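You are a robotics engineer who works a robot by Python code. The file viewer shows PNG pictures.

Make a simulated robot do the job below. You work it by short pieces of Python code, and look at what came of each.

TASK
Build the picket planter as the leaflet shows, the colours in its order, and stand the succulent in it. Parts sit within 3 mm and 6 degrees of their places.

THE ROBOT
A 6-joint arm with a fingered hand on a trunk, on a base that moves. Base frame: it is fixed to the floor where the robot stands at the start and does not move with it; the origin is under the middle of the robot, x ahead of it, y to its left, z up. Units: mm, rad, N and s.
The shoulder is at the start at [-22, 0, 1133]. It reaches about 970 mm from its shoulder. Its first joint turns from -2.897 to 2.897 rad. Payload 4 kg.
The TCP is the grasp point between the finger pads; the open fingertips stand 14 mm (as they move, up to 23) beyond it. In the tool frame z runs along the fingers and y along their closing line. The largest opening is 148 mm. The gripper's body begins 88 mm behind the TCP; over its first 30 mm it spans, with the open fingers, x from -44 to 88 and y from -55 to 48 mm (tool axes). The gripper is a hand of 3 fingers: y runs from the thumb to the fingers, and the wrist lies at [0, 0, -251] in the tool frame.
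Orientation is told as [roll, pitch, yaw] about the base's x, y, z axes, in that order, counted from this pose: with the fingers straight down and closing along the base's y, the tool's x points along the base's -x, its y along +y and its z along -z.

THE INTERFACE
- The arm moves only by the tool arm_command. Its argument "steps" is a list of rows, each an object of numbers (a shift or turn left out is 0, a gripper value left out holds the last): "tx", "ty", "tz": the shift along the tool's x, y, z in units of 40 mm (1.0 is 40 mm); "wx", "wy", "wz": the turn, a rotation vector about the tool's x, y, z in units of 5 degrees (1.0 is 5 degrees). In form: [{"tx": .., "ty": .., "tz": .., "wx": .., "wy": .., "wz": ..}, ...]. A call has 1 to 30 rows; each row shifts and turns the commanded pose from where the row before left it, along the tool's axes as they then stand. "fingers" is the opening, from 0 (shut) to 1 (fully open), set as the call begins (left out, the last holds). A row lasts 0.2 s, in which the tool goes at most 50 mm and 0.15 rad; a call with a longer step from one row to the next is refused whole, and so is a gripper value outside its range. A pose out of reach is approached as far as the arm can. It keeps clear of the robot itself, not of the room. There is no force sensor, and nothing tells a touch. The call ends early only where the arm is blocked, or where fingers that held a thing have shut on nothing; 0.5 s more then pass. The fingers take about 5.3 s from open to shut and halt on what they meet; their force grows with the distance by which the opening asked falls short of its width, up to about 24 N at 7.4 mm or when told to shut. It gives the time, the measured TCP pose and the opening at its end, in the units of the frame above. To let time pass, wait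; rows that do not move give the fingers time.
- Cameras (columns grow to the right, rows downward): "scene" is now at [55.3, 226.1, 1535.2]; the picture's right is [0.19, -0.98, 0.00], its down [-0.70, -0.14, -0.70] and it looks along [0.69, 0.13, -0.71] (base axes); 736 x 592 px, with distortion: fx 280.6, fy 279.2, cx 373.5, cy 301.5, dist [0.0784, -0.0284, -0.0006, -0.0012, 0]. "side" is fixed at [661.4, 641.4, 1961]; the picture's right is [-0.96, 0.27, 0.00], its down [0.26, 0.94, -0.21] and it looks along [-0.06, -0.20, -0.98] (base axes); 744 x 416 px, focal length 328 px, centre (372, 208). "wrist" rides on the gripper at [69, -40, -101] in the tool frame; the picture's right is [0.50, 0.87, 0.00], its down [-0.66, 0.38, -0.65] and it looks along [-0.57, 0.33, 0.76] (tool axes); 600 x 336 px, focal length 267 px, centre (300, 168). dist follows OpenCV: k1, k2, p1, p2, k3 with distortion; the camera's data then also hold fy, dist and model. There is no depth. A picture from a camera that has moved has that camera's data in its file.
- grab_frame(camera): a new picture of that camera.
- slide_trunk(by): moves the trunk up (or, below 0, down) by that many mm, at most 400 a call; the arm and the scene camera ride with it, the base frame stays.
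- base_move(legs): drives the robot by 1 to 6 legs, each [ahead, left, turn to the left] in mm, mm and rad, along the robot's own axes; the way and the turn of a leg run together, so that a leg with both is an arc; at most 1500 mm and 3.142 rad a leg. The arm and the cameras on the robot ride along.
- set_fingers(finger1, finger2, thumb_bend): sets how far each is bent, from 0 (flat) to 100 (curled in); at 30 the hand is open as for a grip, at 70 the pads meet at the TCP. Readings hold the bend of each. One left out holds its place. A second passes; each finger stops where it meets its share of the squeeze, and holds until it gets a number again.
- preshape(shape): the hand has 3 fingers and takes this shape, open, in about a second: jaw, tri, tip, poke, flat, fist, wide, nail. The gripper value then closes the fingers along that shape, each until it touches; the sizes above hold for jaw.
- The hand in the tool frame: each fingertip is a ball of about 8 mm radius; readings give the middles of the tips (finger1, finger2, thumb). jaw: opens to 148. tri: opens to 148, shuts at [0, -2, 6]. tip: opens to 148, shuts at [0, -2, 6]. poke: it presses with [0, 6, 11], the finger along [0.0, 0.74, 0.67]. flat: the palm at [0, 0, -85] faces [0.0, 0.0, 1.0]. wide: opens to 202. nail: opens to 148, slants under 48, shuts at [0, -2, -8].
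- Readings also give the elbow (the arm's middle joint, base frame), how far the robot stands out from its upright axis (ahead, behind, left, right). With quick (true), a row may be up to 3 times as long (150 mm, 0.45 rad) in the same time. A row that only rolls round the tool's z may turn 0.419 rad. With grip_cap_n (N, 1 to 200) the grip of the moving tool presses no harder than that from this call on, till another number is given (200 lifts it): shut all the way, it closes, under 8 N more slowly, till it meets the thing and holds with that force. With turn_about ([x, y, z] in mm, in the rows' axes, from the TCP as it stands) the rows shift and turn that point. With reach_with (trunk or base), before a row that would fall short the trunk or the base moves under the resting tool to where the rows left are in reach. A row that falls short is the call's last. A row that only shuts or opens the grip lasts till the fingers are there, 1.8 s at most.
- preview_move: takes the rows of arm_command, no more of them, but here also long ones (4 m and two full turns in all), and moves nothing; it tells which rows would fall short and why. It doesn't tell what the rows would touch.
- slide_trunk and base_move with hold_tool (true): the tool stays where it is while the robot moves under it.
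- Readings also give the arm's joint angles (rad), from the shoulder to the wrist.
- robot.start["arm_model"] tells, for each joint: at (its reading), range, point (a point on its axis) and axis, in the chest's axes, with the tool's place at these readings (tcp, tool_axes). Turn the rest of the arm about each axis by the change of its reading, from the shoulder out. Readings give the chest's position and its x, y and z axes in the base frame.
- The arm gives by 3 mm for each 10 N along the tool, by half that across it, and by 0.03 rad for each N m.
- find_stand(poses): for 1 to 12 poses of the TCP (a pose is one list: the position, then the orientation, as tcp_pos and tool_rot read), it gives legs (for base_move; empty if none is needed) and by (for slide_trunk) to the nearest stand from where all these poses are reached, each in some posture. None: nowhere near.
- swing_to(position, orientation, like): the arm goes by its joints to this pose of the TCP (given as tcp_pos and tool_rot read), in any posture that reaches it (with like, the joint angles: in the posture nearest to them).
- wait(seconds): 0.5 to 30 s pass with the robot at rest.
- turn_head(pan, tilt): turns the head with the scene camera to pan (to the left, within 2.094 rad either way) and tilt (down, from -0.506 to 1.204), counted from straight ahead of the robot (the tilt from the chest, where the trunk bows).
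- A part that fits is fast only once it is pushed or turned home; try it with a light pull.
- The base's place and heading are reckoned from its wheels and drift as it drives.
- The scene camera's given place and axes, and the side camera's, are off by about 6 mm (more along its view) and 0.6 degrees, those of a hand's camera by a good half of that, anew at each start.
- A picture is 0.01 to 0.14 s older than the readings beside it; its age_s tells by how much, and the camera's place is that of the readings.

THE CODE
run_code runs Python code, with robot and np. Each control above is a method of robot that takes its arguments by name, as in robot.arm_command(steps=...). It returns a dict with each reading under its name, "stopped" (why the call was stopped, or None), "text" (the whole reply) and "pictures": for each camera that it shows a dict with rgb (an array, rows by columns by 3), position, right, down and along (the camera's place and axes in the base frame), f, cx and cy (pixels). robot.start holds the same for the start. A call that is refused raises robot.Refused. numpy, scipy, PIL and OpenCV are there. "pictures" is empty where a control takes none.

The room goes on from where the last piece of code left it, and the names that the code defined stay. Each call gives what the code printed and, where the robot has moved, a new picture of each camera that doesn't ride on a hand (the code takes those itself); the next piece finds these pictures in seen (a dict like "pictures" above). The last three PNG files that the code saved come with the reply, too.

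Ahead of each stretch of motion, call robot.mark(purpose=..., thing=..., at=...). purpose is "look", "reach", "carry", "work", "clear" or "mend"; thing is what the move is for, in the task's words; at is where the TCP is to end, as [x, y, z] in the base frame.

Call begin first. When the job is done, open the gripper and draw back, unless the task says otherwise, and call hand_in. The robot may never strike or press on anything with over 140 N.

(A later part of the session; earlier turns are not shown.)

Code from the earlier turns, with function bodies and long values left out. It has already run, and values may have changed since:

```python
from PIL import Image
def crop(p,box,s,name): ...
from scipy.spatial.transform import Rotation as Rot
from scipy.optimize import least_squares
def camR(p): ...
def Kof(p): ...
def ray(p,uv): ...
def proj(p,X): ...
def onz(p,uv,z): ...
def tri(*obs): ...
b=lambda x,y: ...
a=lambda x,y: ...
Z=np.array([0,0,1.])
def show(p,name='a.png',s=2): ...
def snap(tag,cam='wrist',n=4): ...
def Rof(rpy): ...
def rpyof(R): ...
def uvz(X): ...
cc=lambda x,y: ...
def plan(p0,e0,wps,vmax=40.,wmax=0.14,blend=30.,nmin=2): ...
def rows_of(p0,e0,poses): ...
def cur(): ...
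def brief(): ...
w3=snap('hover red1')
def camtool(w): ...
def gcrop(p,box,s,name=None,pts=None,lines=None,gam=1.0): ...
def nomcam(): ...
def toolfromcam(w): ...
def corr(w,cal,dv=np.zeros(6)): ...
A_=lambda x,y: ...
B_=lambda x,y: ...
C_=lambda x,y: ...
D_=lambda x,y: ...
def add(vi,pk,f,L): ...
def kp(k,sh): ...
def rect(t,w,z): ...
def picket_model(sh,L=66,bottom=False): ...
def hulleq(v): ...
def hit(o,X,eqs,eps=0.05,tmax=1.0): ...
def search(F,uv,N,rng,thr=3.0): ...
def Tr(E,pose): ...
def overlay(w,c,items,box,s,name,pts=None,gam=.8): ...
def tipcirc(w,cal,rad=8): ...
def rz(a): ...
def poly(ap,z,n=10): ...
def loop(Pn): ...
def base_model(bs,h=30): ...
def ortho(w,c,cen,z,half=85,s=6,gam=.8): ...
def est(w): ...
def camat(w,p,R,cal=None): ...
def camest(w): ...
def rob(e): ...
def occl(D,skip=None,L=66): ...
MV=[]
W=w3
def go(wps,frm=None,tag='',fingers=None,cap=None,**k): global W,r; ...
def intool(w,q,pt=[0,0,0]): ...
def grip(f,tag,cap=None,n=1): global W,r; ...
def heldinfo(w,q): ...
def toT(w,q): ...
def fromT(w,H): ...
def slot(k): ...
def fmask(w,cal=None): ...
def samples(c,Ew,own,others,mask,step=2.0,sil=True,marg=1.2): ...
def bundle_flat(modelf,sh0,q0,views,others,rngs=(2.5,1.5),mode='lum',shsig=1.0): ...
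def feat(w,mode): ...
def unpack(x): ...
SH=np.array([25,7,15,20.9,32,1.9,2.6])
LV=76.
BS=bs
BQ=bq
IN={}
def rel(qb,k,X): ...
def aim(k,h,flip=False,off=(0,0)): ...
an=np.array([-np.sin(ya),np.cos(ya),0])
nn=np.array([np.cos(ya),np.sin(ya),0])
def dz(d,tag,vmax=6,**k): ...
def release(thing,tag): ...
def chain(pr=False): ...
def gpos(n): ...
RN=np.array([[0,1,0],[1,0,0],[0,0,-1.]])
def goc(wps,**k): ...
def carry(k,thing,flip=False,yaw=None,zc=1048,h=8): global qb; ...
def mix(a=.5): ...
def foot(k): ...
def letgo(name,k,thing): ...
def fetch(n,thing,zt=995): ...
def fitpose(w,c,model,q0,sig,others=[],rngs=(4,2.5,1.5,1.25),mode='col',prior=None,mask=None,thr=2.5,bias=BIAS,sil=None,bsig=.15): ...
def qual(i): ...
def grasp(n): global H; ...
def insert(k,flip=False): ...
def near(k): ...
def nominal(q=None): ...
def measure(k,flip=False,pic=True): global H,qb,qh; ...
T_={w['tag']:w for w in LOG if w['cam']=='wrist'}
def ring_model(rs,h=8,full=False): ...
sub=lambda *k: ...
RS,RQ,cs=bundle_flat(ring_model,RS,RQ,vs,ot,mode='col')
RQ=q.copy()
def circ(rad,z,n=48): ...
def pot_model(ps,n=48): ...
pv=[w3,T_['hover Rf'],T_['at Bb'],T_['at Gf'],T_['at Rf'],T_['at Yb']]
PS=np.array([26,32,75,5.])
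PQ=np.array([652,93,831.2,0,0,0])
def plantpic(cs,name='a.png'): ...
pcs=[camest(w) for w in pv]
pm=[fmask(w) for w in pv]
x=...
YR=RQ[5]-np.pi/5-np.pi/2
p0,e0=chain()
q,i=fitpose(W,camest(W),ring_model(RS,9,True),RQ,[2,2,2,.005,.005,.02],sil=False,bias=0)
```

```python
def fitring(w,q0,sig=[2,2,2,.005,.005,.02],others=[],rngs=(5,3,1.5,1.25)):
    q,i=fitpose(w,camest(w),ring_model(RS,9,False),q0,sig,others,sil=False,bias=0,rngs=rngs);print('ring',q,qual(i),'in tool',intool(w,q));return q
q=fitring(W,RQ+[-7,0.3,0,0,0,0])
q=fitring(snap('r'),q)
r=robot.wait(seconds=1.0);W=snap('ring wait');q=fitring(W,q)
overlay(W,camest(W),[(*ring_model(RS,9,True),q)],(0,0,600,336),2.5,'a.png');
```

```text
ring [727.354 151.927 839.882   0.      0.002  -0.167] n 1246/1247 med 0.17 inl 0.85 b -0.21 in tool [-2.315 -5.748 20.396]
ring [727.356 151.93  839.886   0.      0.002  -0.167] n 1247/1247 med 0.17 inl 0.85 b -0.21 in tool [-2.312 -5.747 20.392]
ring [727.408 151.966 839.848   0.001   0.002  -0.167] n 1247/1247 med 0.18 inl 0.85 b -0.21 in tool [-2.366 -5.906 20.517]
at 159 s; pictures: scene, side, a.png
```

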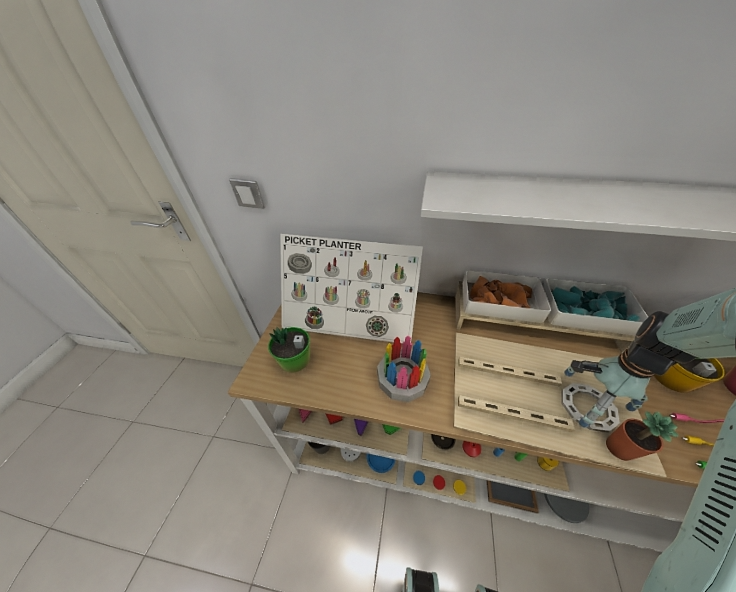

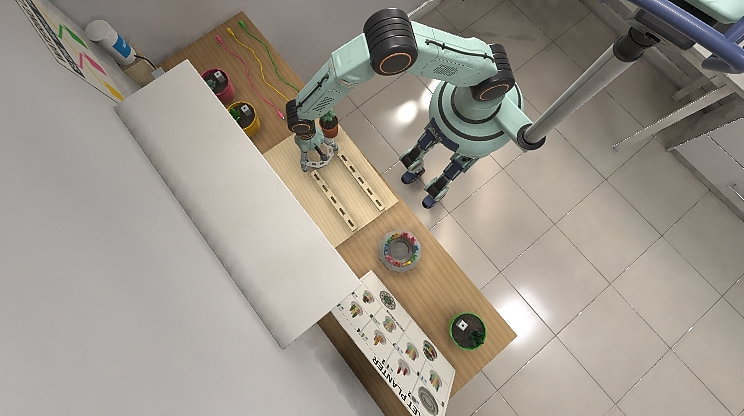

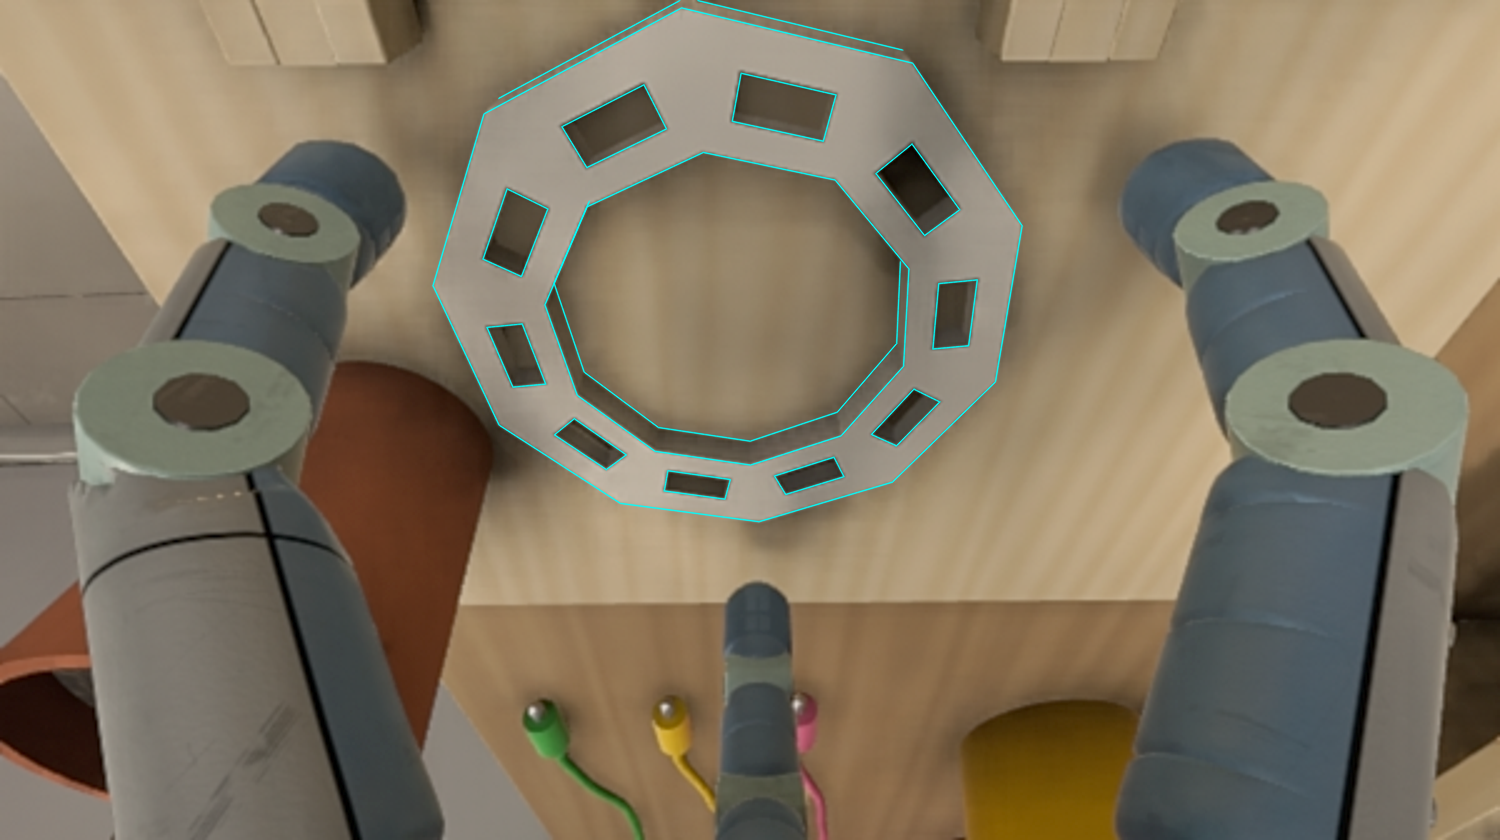

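```python
RQ=q.copy();RQ[3:5]=0;c=camest(W)
cor=onz(c,np.array([(230,67),(385,67),(1003,60),(1160,58)])/2.5,845)
tips=np.r_[RQ[:2],845]+np.array(r['fingertips'])@Rof([0,0,YR]).T
dd=np.linalg.norm(tips[:,None,:2]-cor[None,:,:2],axis=2);print(cor,dd.min(1));assert dd.min()>13
goc([(np.r_[RQ[:2]+[0,-.6],856],[0,0,YR]),(np.r_[RQ[:2]+[0,-.6],843.5],[0,0,YR])],tag='seat fingers',vmax=8,blend=2)
q=fitring(W,RQ);show(W,'a.png',2.5)
```

```text
[[635.344 176.115 845.   ]
 [658.206 184.554 845.   ]
 [749.367 219.272 845.   ]
 [772.472 228.105 845.   ]] [ 17.405 139.474  19.266]
seat fingers 5 rows; err [-0.16  0.36  0.82] [ 4.9 -0.2  5.5]
t 160.5 tcp [727.3, 152.5, 844.2] rot [0.005, 0.0, -1.736] gap 137.9 tips [[66.5, 37.9, 5.6], [-66.5, 38.6, 6.3], [0.4, -77.2, 5.8]] q [0.457, 0.745, 0.0, 1.642, 0.091, 0.637, 0.037] chest [153.9, 173.8, 1135.8] stopped None
ring [727.35  151.474 840.551   0.002   0.002  -0.167] n 1334/1338 med 0.19 inl 0.81 b -0.24 in tool [-0.225  0.128  3.769]
at 161 s; pictures: scene, side, a.png
```

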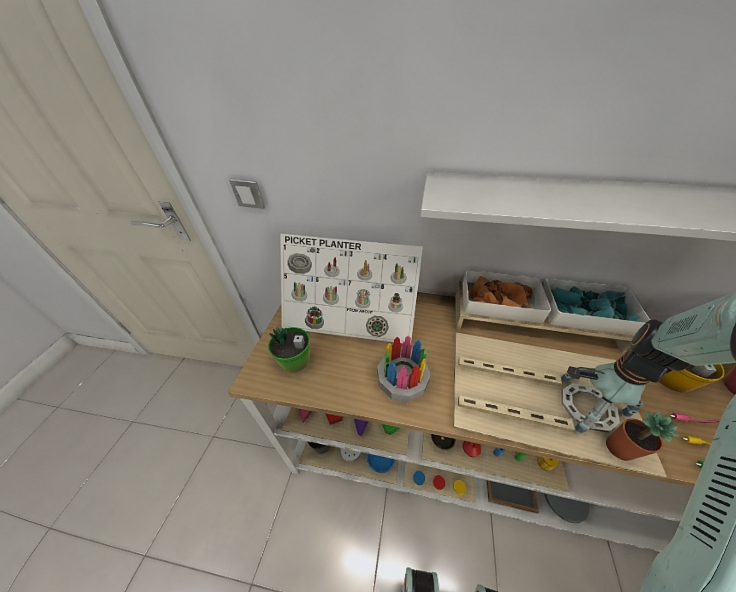

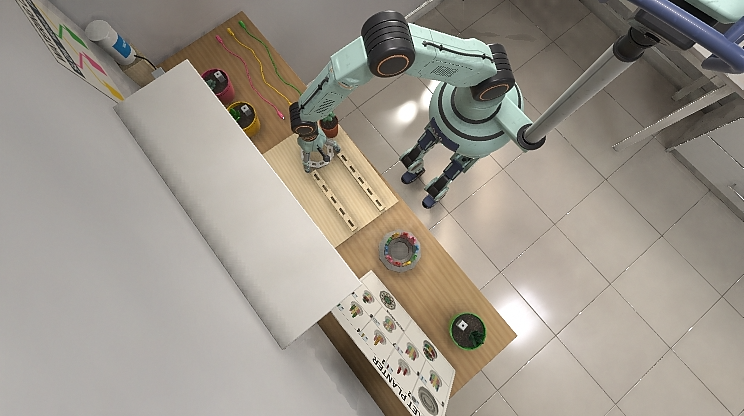

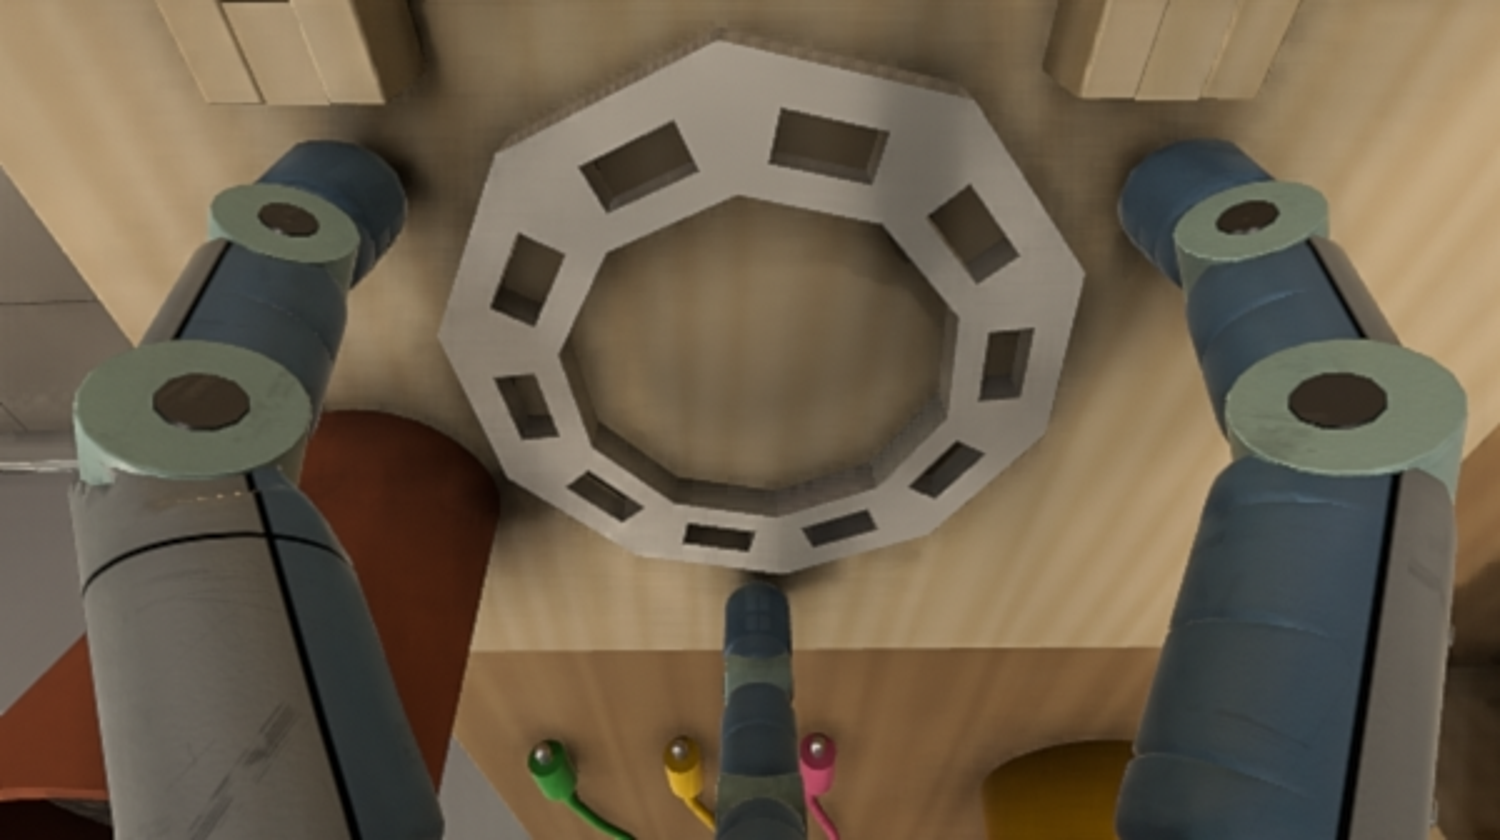

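```python
grip(0.6,'grip ring',cap=12)
q=fitring(W,q,[2,2,2,.02,.02,.03]);show(W,'a.png',2.5)
```

```text
t 161.5 tcp [727.3, 152.5, 844.6] rot [0.005, -0.002, -1.736] gap 116.9 tips [[56.7, 32.2, 5.8], [-56.1, 32.3, 5.7], [-0.4, -67.7, 7.1]] q [0.457, 0.745, 0.0, 1.642, 0.089, 0.639, 0.038] chest [153.8, 173.8, 1135.8] stopped None
ring [725.031 152.995 840.713   0.004   0.004  -0.17 ] n 1278/1314 med 0.19 inl 0.81 b -0.27 in tool [ 0.896 -2.405  3.974]
at 162 s; pictures: scene, side, a.png
```

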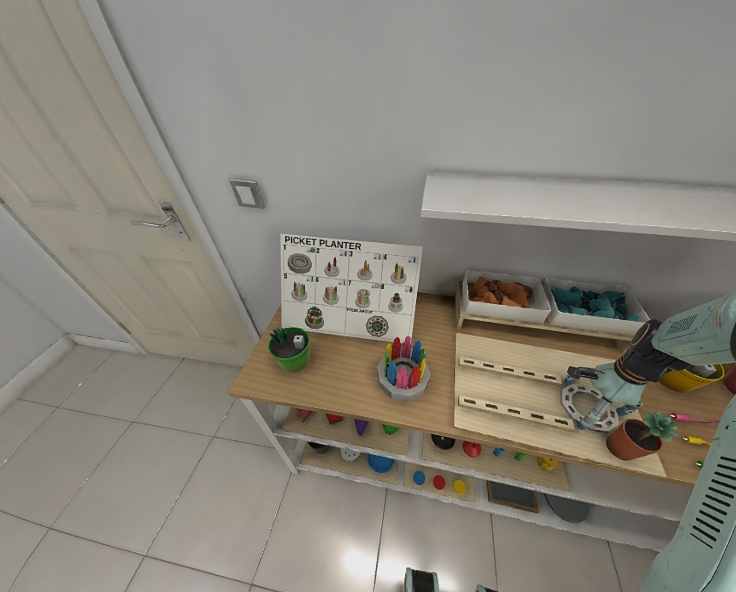

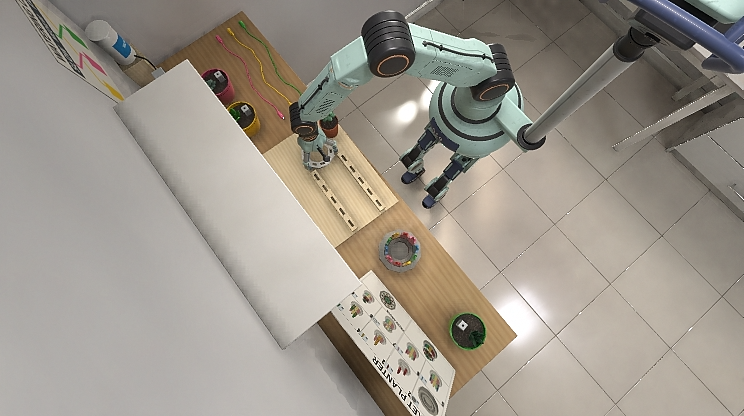

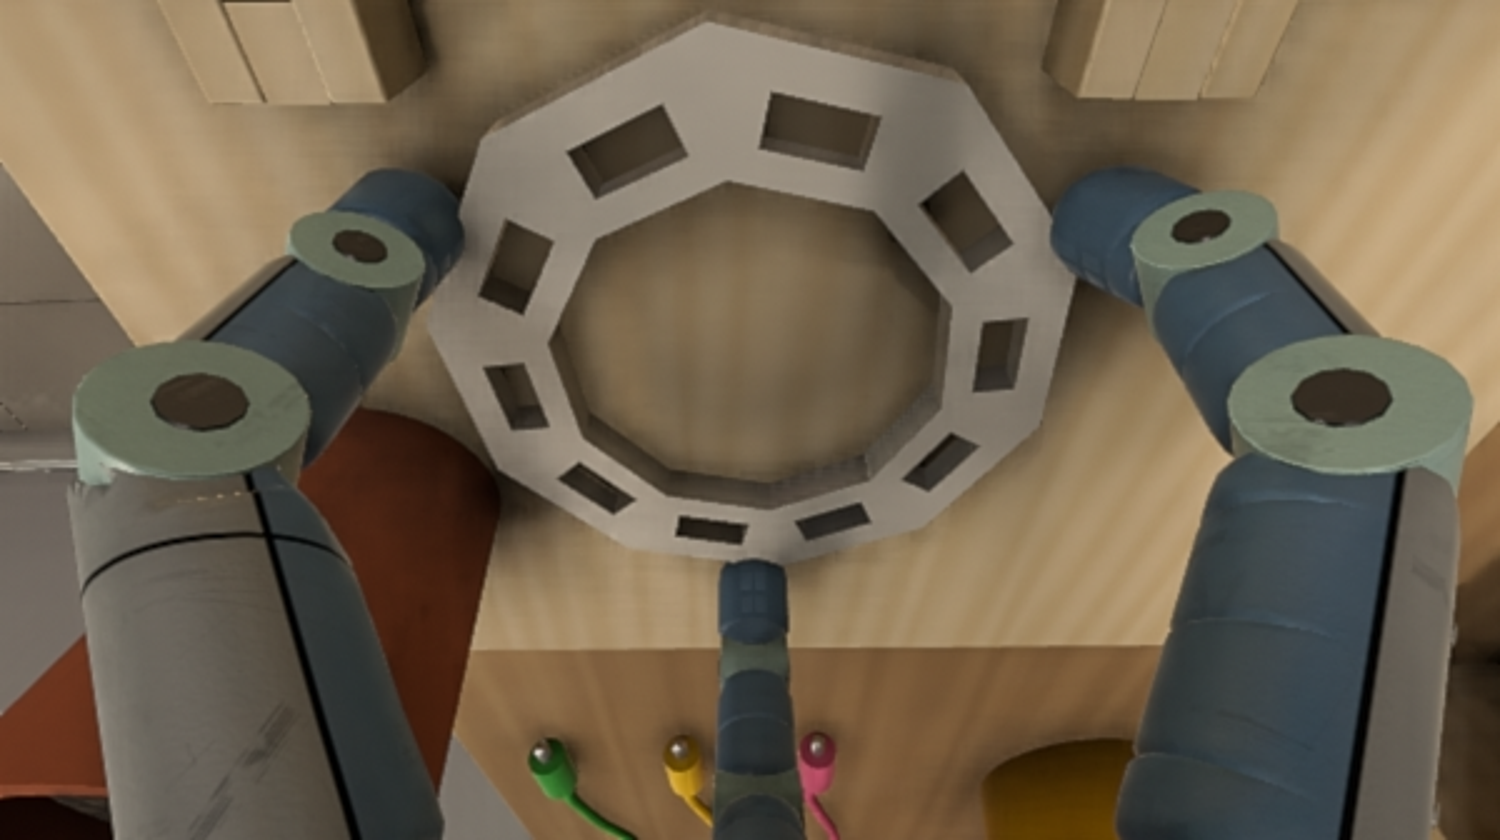

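```python
HR=toT(W,q);p0,e0=chain()
robot.mark(purpose="carry",thing="ring of the planter",at=[float(BQ[0]),float(BQ[1]),932.])
go([(np.r_[p0[:2]+[1,1],868],e0)],frm=(p0,e0),tag='lift ring',vmax=10)
q=fitring(W,fromT(W,HR),[2,2,2,.02,.02,.03]);HR=toT(W,q);show(W,'b.png',2.5)
assert abs(HR[0][2]-4.5)<2.5 and r['finger_gap']>112
AR=BQ[5]-2*np.pi/5
def aimring(h,b=None,off=(0,0),da=0):
    """ring's underside h above the pickets' shoulders"""
    b=BQ if b is None else b
    R=rz(b[5]-2*np.pi/5+da)@HR[1].T;return b[:3]+[off[0],off[1],62.5+9+h]-R@HR[0],rpyof(R)
tp,te=aimring(44);p0,e0=chain()
go([([715,220,925],e0),([600,450,995],te),(np.r_[tp[:2],995],te),(tp,te)],frm=(p0,e0),tag='ring above',blend=[40,50,12],vmax=36)
q=fitring(W,fromT(W,HR),[2,2,2,.02,.02,.03]);HR=toT(W,q)
overlay(W,camest(W),[(*ring_model(RS,9,True),q),(*base_model(BS),BQ)]+[(*picket_model(SH,LV),v) for v in IN.values()],(130,0,470,240),4.5,'a.png');
```

```text
lift ring 5 rows; err [0.29 1.04 0.49] [ 7.5 -0.8  7.3]
t 162.8 tcp [728.8, 154.1, 869.1] rot [0.008, -0.001, -1.734] gap 116.5 tips [[57.3, 31.6, 6.4], [-55.7, 30.5, 5.5], [-0.4, -67.7, 7.1]] q [0.457, 0.7, 0.0, 1.644, 0.087, 0.681, 0.042] chest [153.8, 173.8, 1135.8] stopped None
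ring [726.51  154.68  864.111   0.005   0.007  -0.168] n 1191/1307 med 0.23 inl 0.76 b -0.31 in tool [ 0.91  -2.397  4.361]
ring above 16 rows; err [ 161.27 -343.45  -49.21] [-9.6  2.8 54.4]
t 164.0 tcp [704.7, 235.6, 927.8] rot [0.006, -0.003, -1.743] gap 87.9 tips [[43.5, 25.9, 6.5], [-43.4, 25.5, 6.1], [-0.4, -53.8, 6.1]] q [0.305, 0.546, 0.0, 1.723, 0.047, 0.75, 0.234] chest [153.5, 174.0, 1135.8] stopped stopped in row 4: the held thing left the tool; the commanded pose is now the measured one
Traceback (most recent call last):
  File "code48", line 13, in <module>
    go([([715,220,925],e0),([600,450,995],te),(np.r_[tp[:2],995],te),(tp,te)],frm=(p0,e0),tag='ring above',blend=[40,50,12],vmax=36)
    ~~^^^^^^^^^^^^^^^^^^^^^^^^^^^^^^^^^^^^^^^^^^^^^^^^^^^^^^^^^^^^^^^^^^^^^^^^^^^^^^^^^^^^^^^^^^^^^^^^^^^^^^^^^^^^^^^^^^^^^^^^^^^^^^
  File "code11", line 54, in go
    if r['stopped']: raise RuntimeError(r['text'])
                     ^^^^^^^^^^^^^^^^^^^^^^^^^^^^^
RuntimeError: t: 164.0
tcp_pos: [704.7, 235.6, 927.8]
tool_rot: [0.006, -0.003, -1.743]
finger_gap: 87.9
shape: jaw
bend: [47.0, 47.0, 45.0]
fingertips: [[43.5, 25.9, 6.5], [-43.4, 25.5, 6.1], [-0.4, -53.8, 6.1]]
joint angles: [0.305, 0.546, 0.0, 1.723, 0.047, 0.75, 0.234]
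elbow: [441.0, 218.5, 1402.1]
joints allow a turn about the tool's z of: [2.793, -3.142]
trunk travel left (down, up): [-281.0, 35.0]
robot x, y, heading: [204.8, 194.5, 0.396]
stands out: [555.0, 273.0, 339.0, 260.0]
chest position: [153.5, 174.0, 1135.8]
chest axes: [[0.9141, 0.3857, -0.1248], [-0.3888, 0.9213, -0.0002], [0.1149, 0.0487, 0.9922]]
head pan, tilt: [0.19, 0.794]
stopped in row 4: the held thing left the tool; the commanded pose is now the measured one
at 164 s; pictures: scene, side, b.png
```

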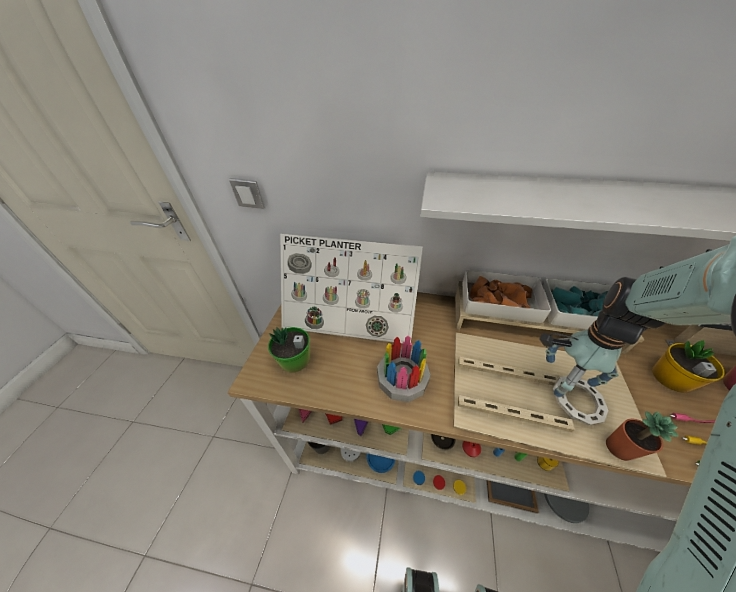

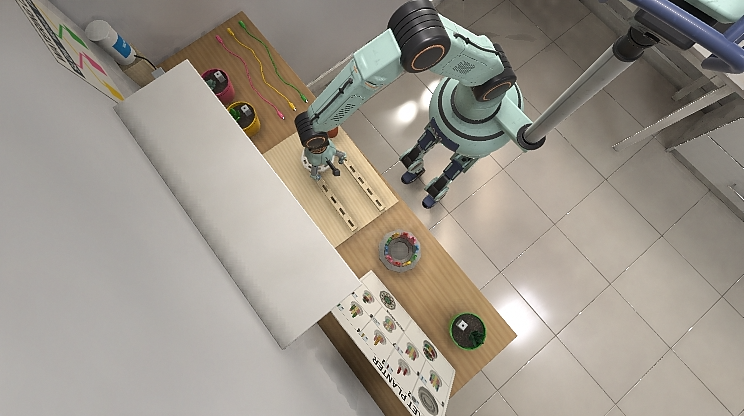

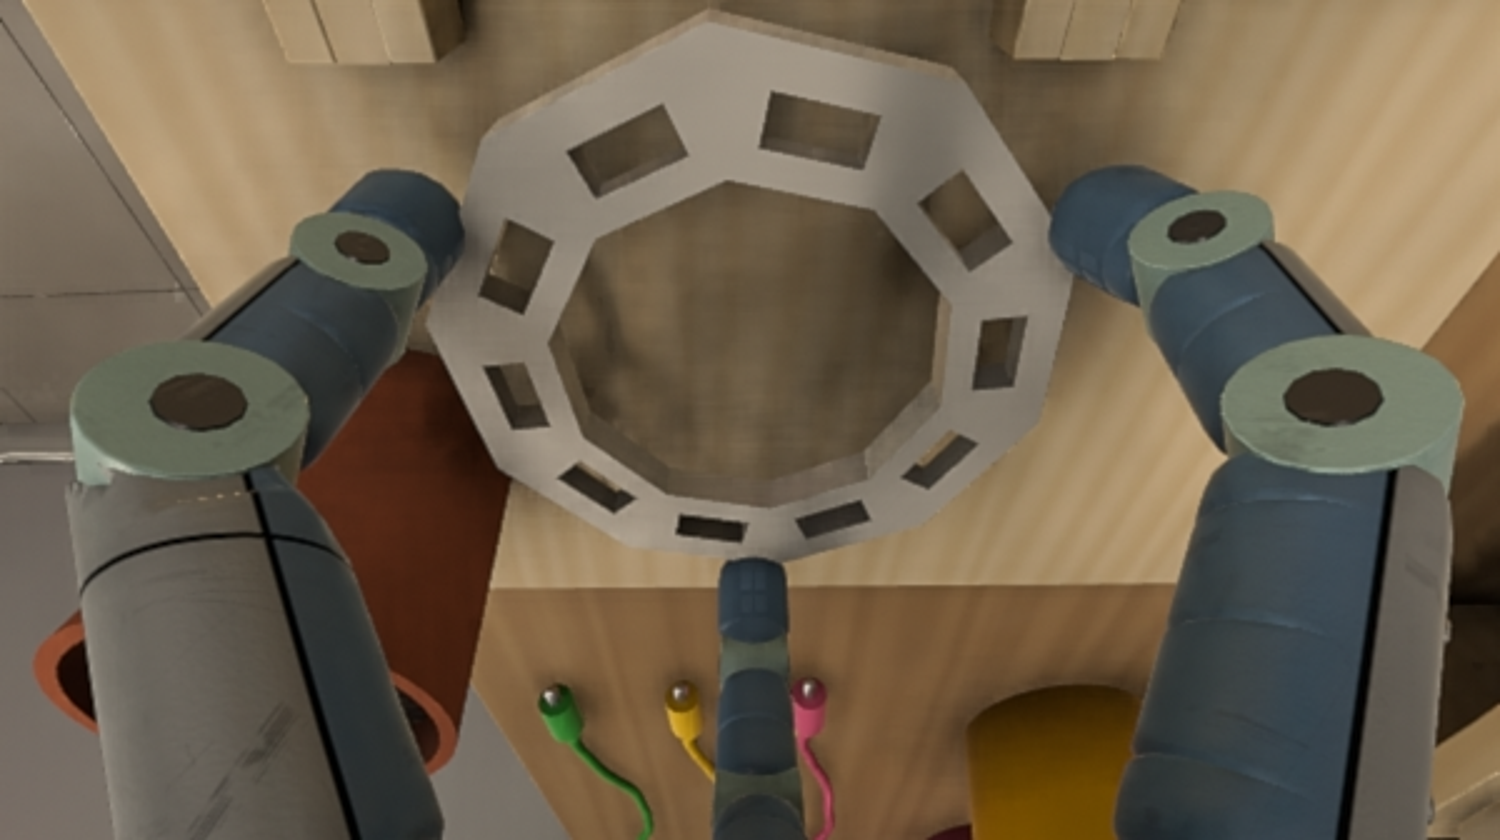

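```python
r=robot.wait(seconds=0.5);W=snap('after drop');brief()
s3=snap('drop','scene');d3=snap('drop','side')
show(W,'a.png',2.5);gcrop(s3,(500,330,690,470),7,'b.png');gcrop(d3,(270,100,370,210),8,'c.png');
```

```text
t 164.7 tcp [704.8, 235.5, 927.8] rot [0.002, -0.003, -1.742] gap 88.4 tips [[44.9, 26.3, 6.0], [-44.8, 26.0, 6.3], [0.0, -51.8, 6.0]] q [0.305, 0.546, 0.0, 1.721, 0.051, 0.754, 0.23] chest [153.9, 173.8, 1135.8] stopped None
at 165 s; pictures: scene, side, a.png, b.png, c.png
```

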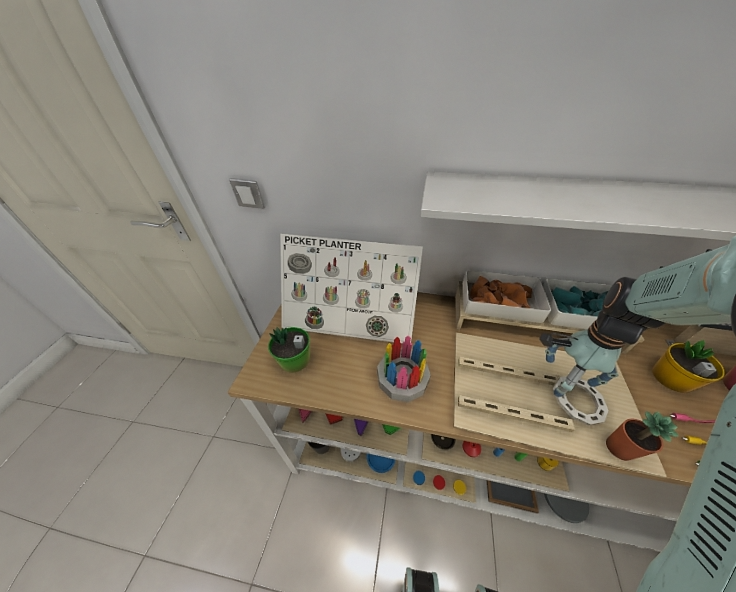

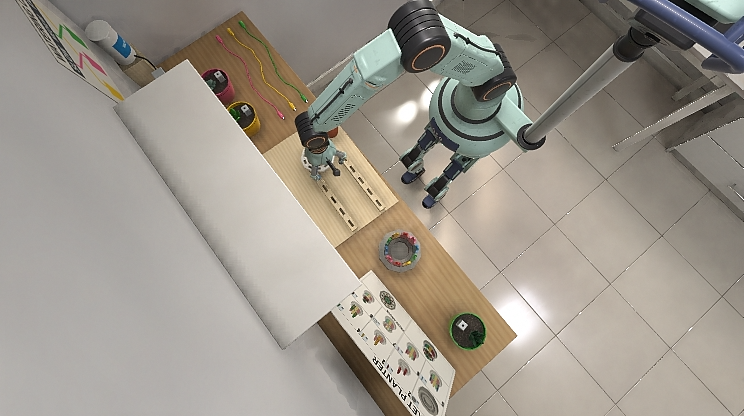

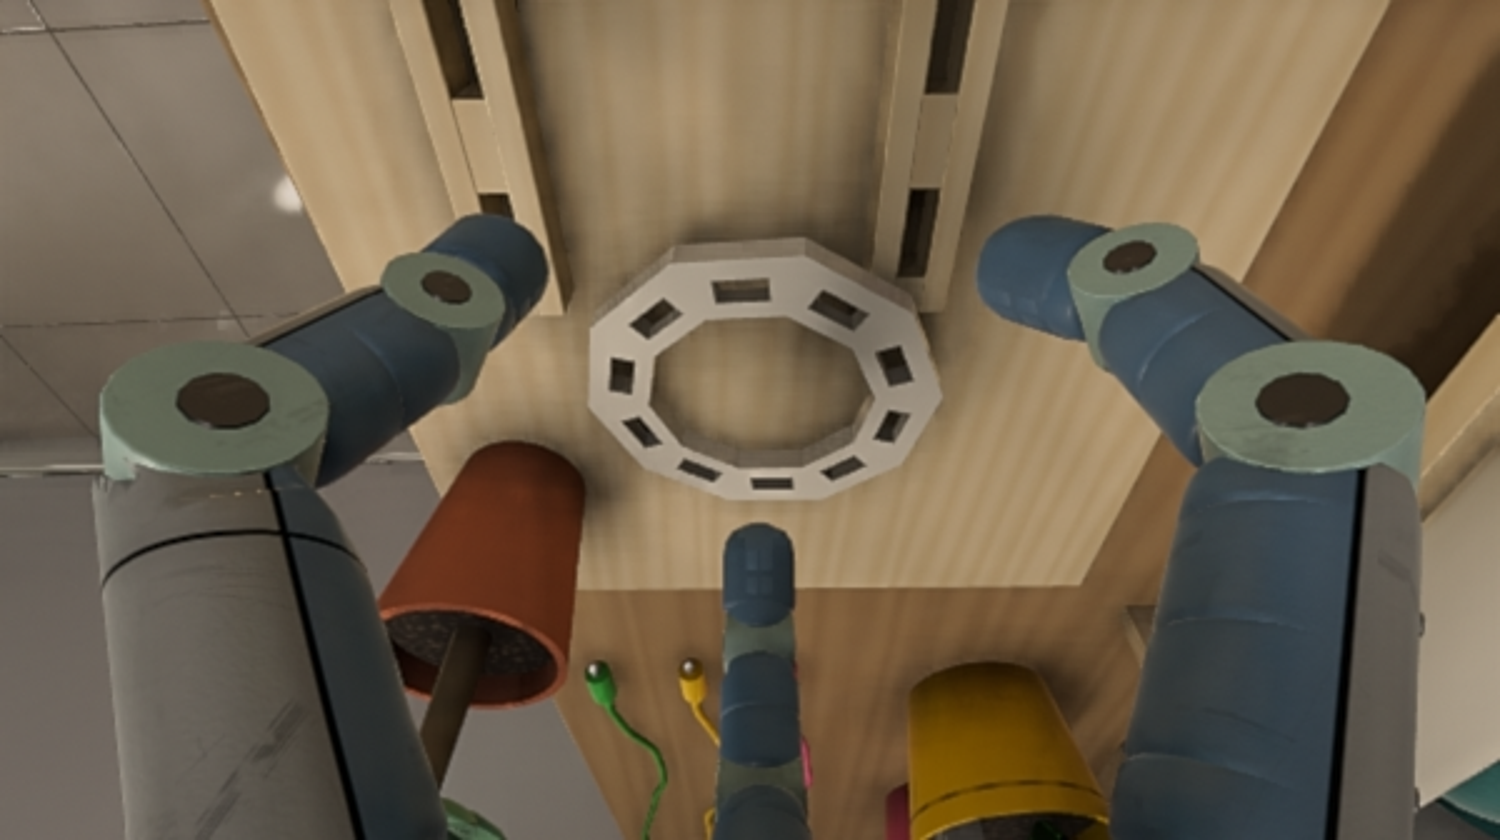

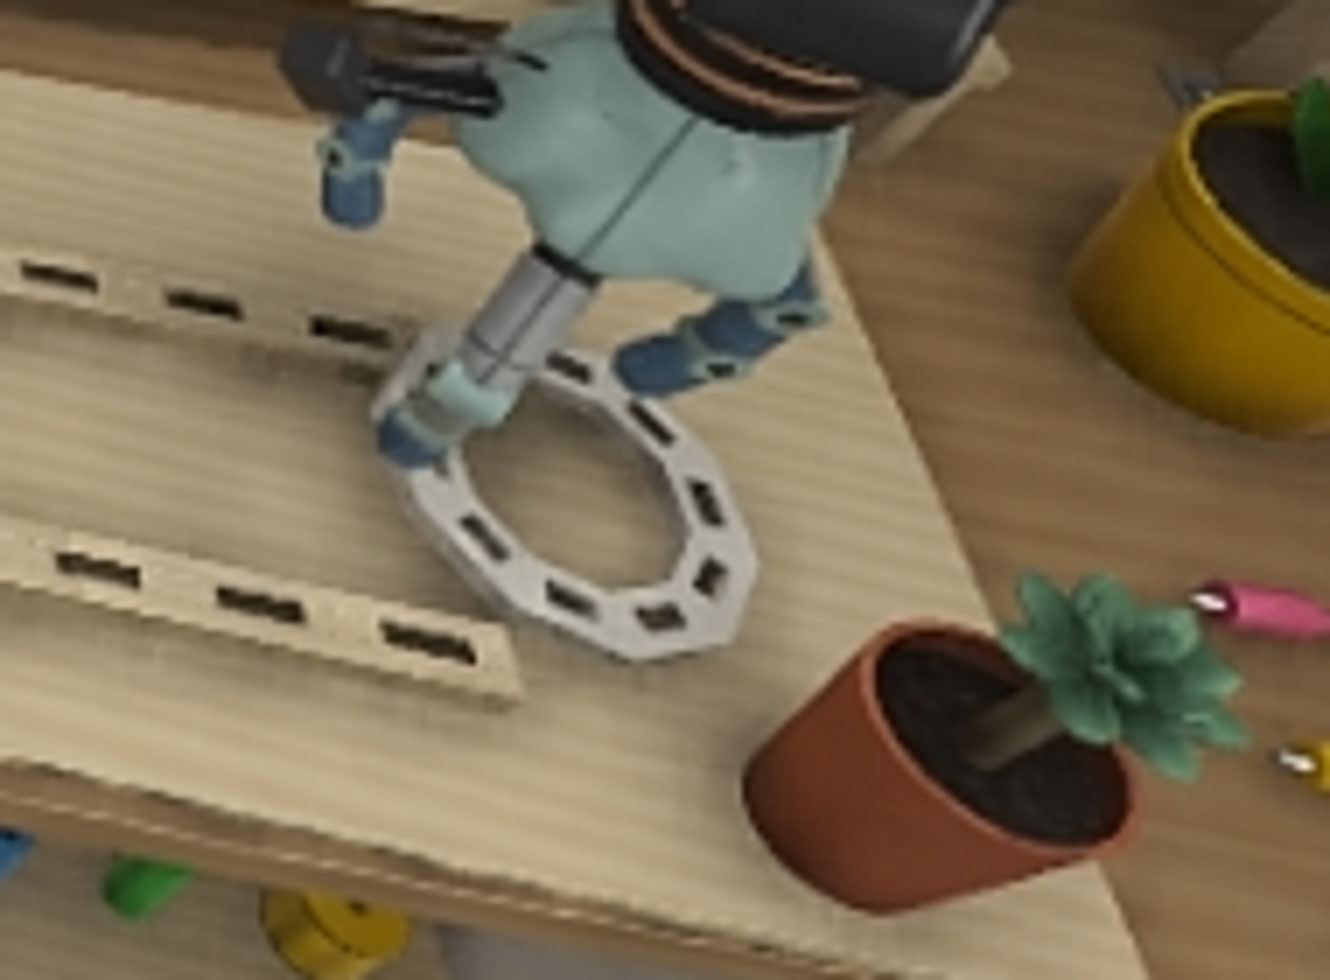

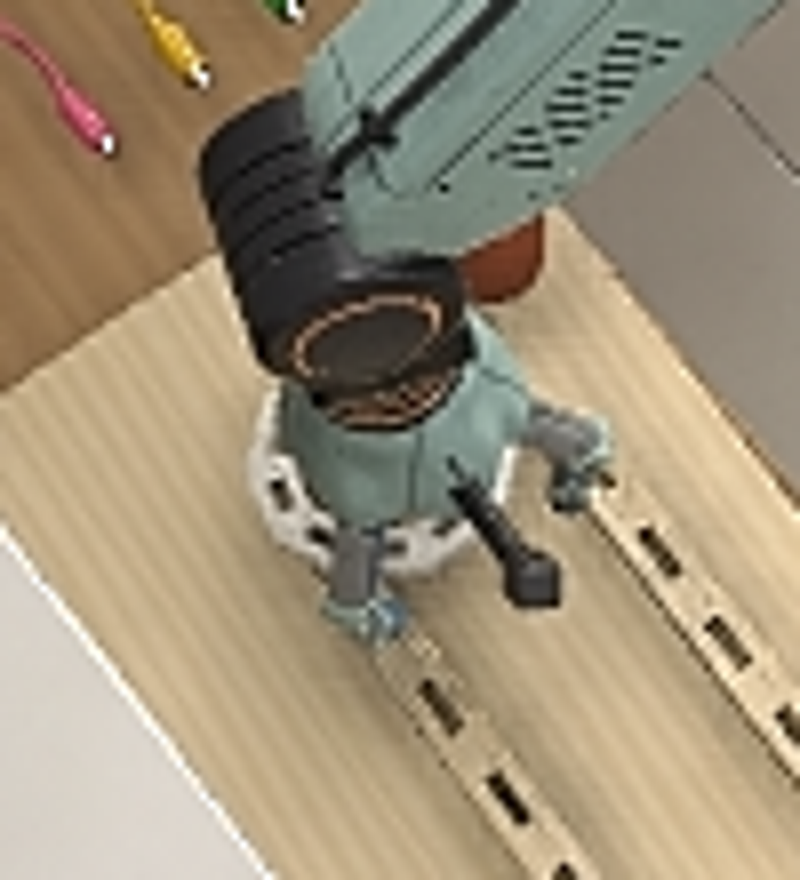

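```python
c=camest(W)
px=np.array([(741,290),(837,310),(895,366),(891,426),(843,467),(772,484),(699,470),(642,432),(621,376),(656,318)])/2.5
ang=-np.arange(10)*np.pi/5;Xs=np.c_[48*np.cos(ang),48*np.sin(ang),np.zeros(10)]
so=least_squares(lambda q:(proj(c,Tr(Xs,q))-px).ravel(),[727,170,847,0,0,1.93]);print(so.x,np.abs(so.fun).max())
RQ=fitring(W,so.x,[2,2,2,.05,.05,.05]);RR=Rot.from_euler('xyz',RQ[3:]).as_matrix();print('normal',RR[:,2],np.degrees(np.arccos(RR[2,2])))
def rackdist(X):
    o=[]
    for e in (cor[:2].mean(0),cor[2:].mean(0)):
        d=X-e;o.append(np.hypot(max(abs(d@nn)-12.3,0),max(-(d@an),0)))
    return min(o)
for k in (-1.5,-.5,0,.5,1,1.5):
    a=k*np.pi/5;Rt=RR@rz(a)@RN.T;tp=Tr(rz(a)@[54,0,1.],RQ)
    tips=tp+(np.array([[.866,.5,0],[-.866,.5,0],[0,-1,0]])*30+6*Z)@Rt.T
    print(k,np.degrees(RQ[5]+a).round(),tp,rpyof(Rt),'tip z',tips[:,2],'rack',[round(rackdist(t)) for t in tips])
q,i=fitpose(W,c,pot_model(PS,24),PQ,[2,2,.1,1e-4,1e-4,1e-4],sil=True);print('pot',q,qual(i))
overlay(W,c,[(*ring_model(RS,9,True),RQ)],(200,70,420,220),6,'a.png');
```

```text
[727.969 174.62  848.716  -0.089  -0.123   2.04 ] 0.43376524964207874
ring [728.137 174.633 849.226  -0.09   -0.125   2.04 ] n 673/674 med 0.10 inl 0.98 b -0.04 in tool [-55.669  33.114  78.224]
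normal [-0.024 -0.151  0.988] 8.797796791618644
-1.5 63.0 [752.903 221.811 858.049] [ 0.146  0.048 -0.475] tip z [855.553 853.039 847.767] rack [2, 11, 25]
-0.5 99.0 [719.98  227.282 858.089] [ 0.147 -0.046  0.146] tip z [853.148 855.545 847.785] rack [47, 0, 32]
0 117.0 [703.887 222.273 856.934] [ 0.125 -0.089  0.458] tip z [850.56  855.181 847.271] rack [29, 17, 39]
0.5 135.0 [690.164 212.585 855.121] [ 0.092 -0.123  0.772] tip z [847.358 853.751 846.466] rack [10, 40, 47]
1 153.0 [680.157 199.168 852.828] [ 0.049 -0.146  1.088] tip z [843.855 851.394 845.446] rack [0, 35, 49]
1.5 171.0 [674.843 183.334 850.279] [ 0.001 -0.154  1.406] tip z [840.394 848.341 844.314] rack [21, 15, 47]
pot [655.648  84.094 831.209  -0.     -0.     -0.   ] n 169/175 med 0.14 inl 0.90 b -0.25
at 165 s; pictures: a.png
```

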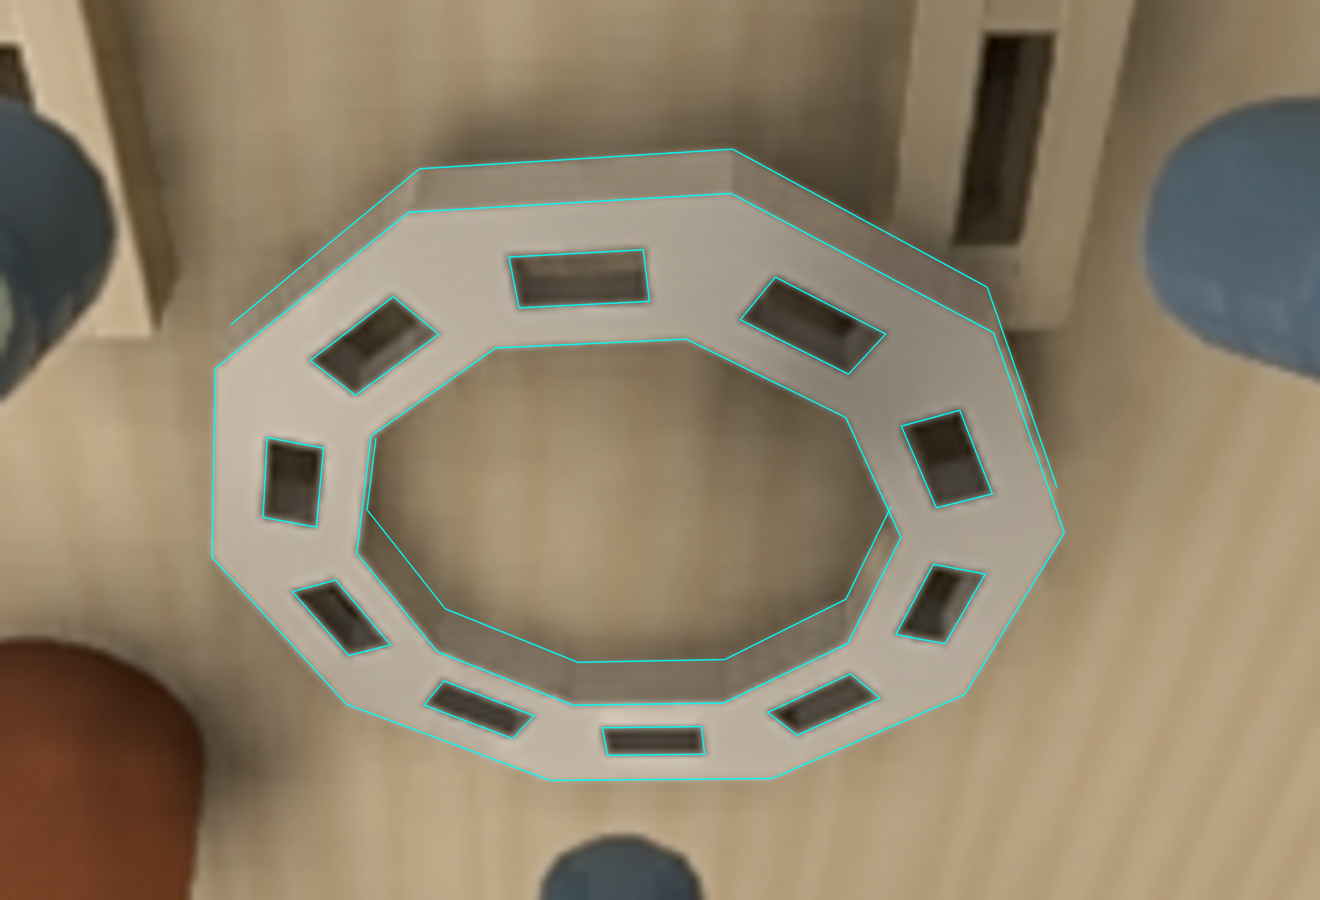

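```python
MV0=len(MV);CH0=est(MV[-1][3]);CHW=W
def chain(pr=False):
    def run(x):
        pc=CH0[0]+x[:3];Rc=Rot.from_rotvec(x[3:]*1e-3).as_matrix()@Rof(CH0[1]);p,e=est(CHW)
        o=[('start',p-pc,Rot.from_matrix(Rof(e)@Rc.T).as_rotvec()*1e3)]
        for p0,e0,pe,w in MV[MV0:]:
            Ra=Rof(e0);pc=pc+Rc@Ra.T@(pe[:3]-p0);Rc=Rc@Ra.T@Rof(pe[3:]);p,e=est(w)
            if not w['tag'].startswith(('press','seat')):o.append((w['tag'],p-pc,Rot.from_matrix(Rof(e)@Rc.T).as_rotvec()*1e3))
        return pc,Rc,o
    so=least_squares(lambda x:np.r_[np.ravel([np.r_[a/1.,b/3] for _,a,b in run(x)[2]]),x[:3]/1,x[3:]/3],np.zeros(6))
    pc,Rc,o=run(so.x)
    if pr:
        print(so.x)
        for l in o[-pr:]:print(*l)
    e=rpyof(Rc);e[2]+=2*np.pi*np.round((est(W)[1][2]-e[2])/(2*np.pi))
    return pc,e
# ring frame: x towards the face at about 9 deg; tool y 12 deg farther, so that finger1 meets the high face's middle
RR=RR@rz(-3*np.pi/5);RQ=np.r_[RQ[:3],Rot.from_matrix(RR).as_euler('xyz')]
Rt=RR@rz(np.radians(12))@RN.T;te=rpyof(Rt);print(te)
at=lambda d:RQ[:3]+RR[:,2]*d+RR@rz(np.radians(72))@[-1,0,0]
robot.mark(purpose="mend",thing="ring of the planter",at=[float(v) for v in at(-1)])
goc([(at(40)+[-3,14,0],te),(at(17),te)],tag='hover ring3',vmax=12,wmax=.1,blend=12,fingers=0.92)
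q=fitring(W,RQ,[2,2,2,.02,.02,.03]);show(W,'a.png',2.5)
```

```text
[ 0.076  0.133 -1.207]
hover ring3 10 rows; err [ 0.83 -0.12 -0.23] [ 0.  -0.1 -1. ]
t 166.9 tcp [729.0, 171.6, 865.1] rot [0.077, 0.133, -1.208] gap 135.9 tips [[66.2, 37.5, 6.0], [-65.8, 38.1, 5.5], [0.0, -75.8, 5.8]] q [0.494, 0.707, 0.0, 1.655, 0.339, 0.688, -0.714] chest [153.9, 173.7, 1135.8] stopped None
ring [728.612 174.223 848.859   0.149  -0.046   0.148] n 1192/1267 med 0.22 inl 0.81 b -0.25 in tool [ 0.705  0.052 17.084]
at 167 s; pictures: scene, side, a.png
```

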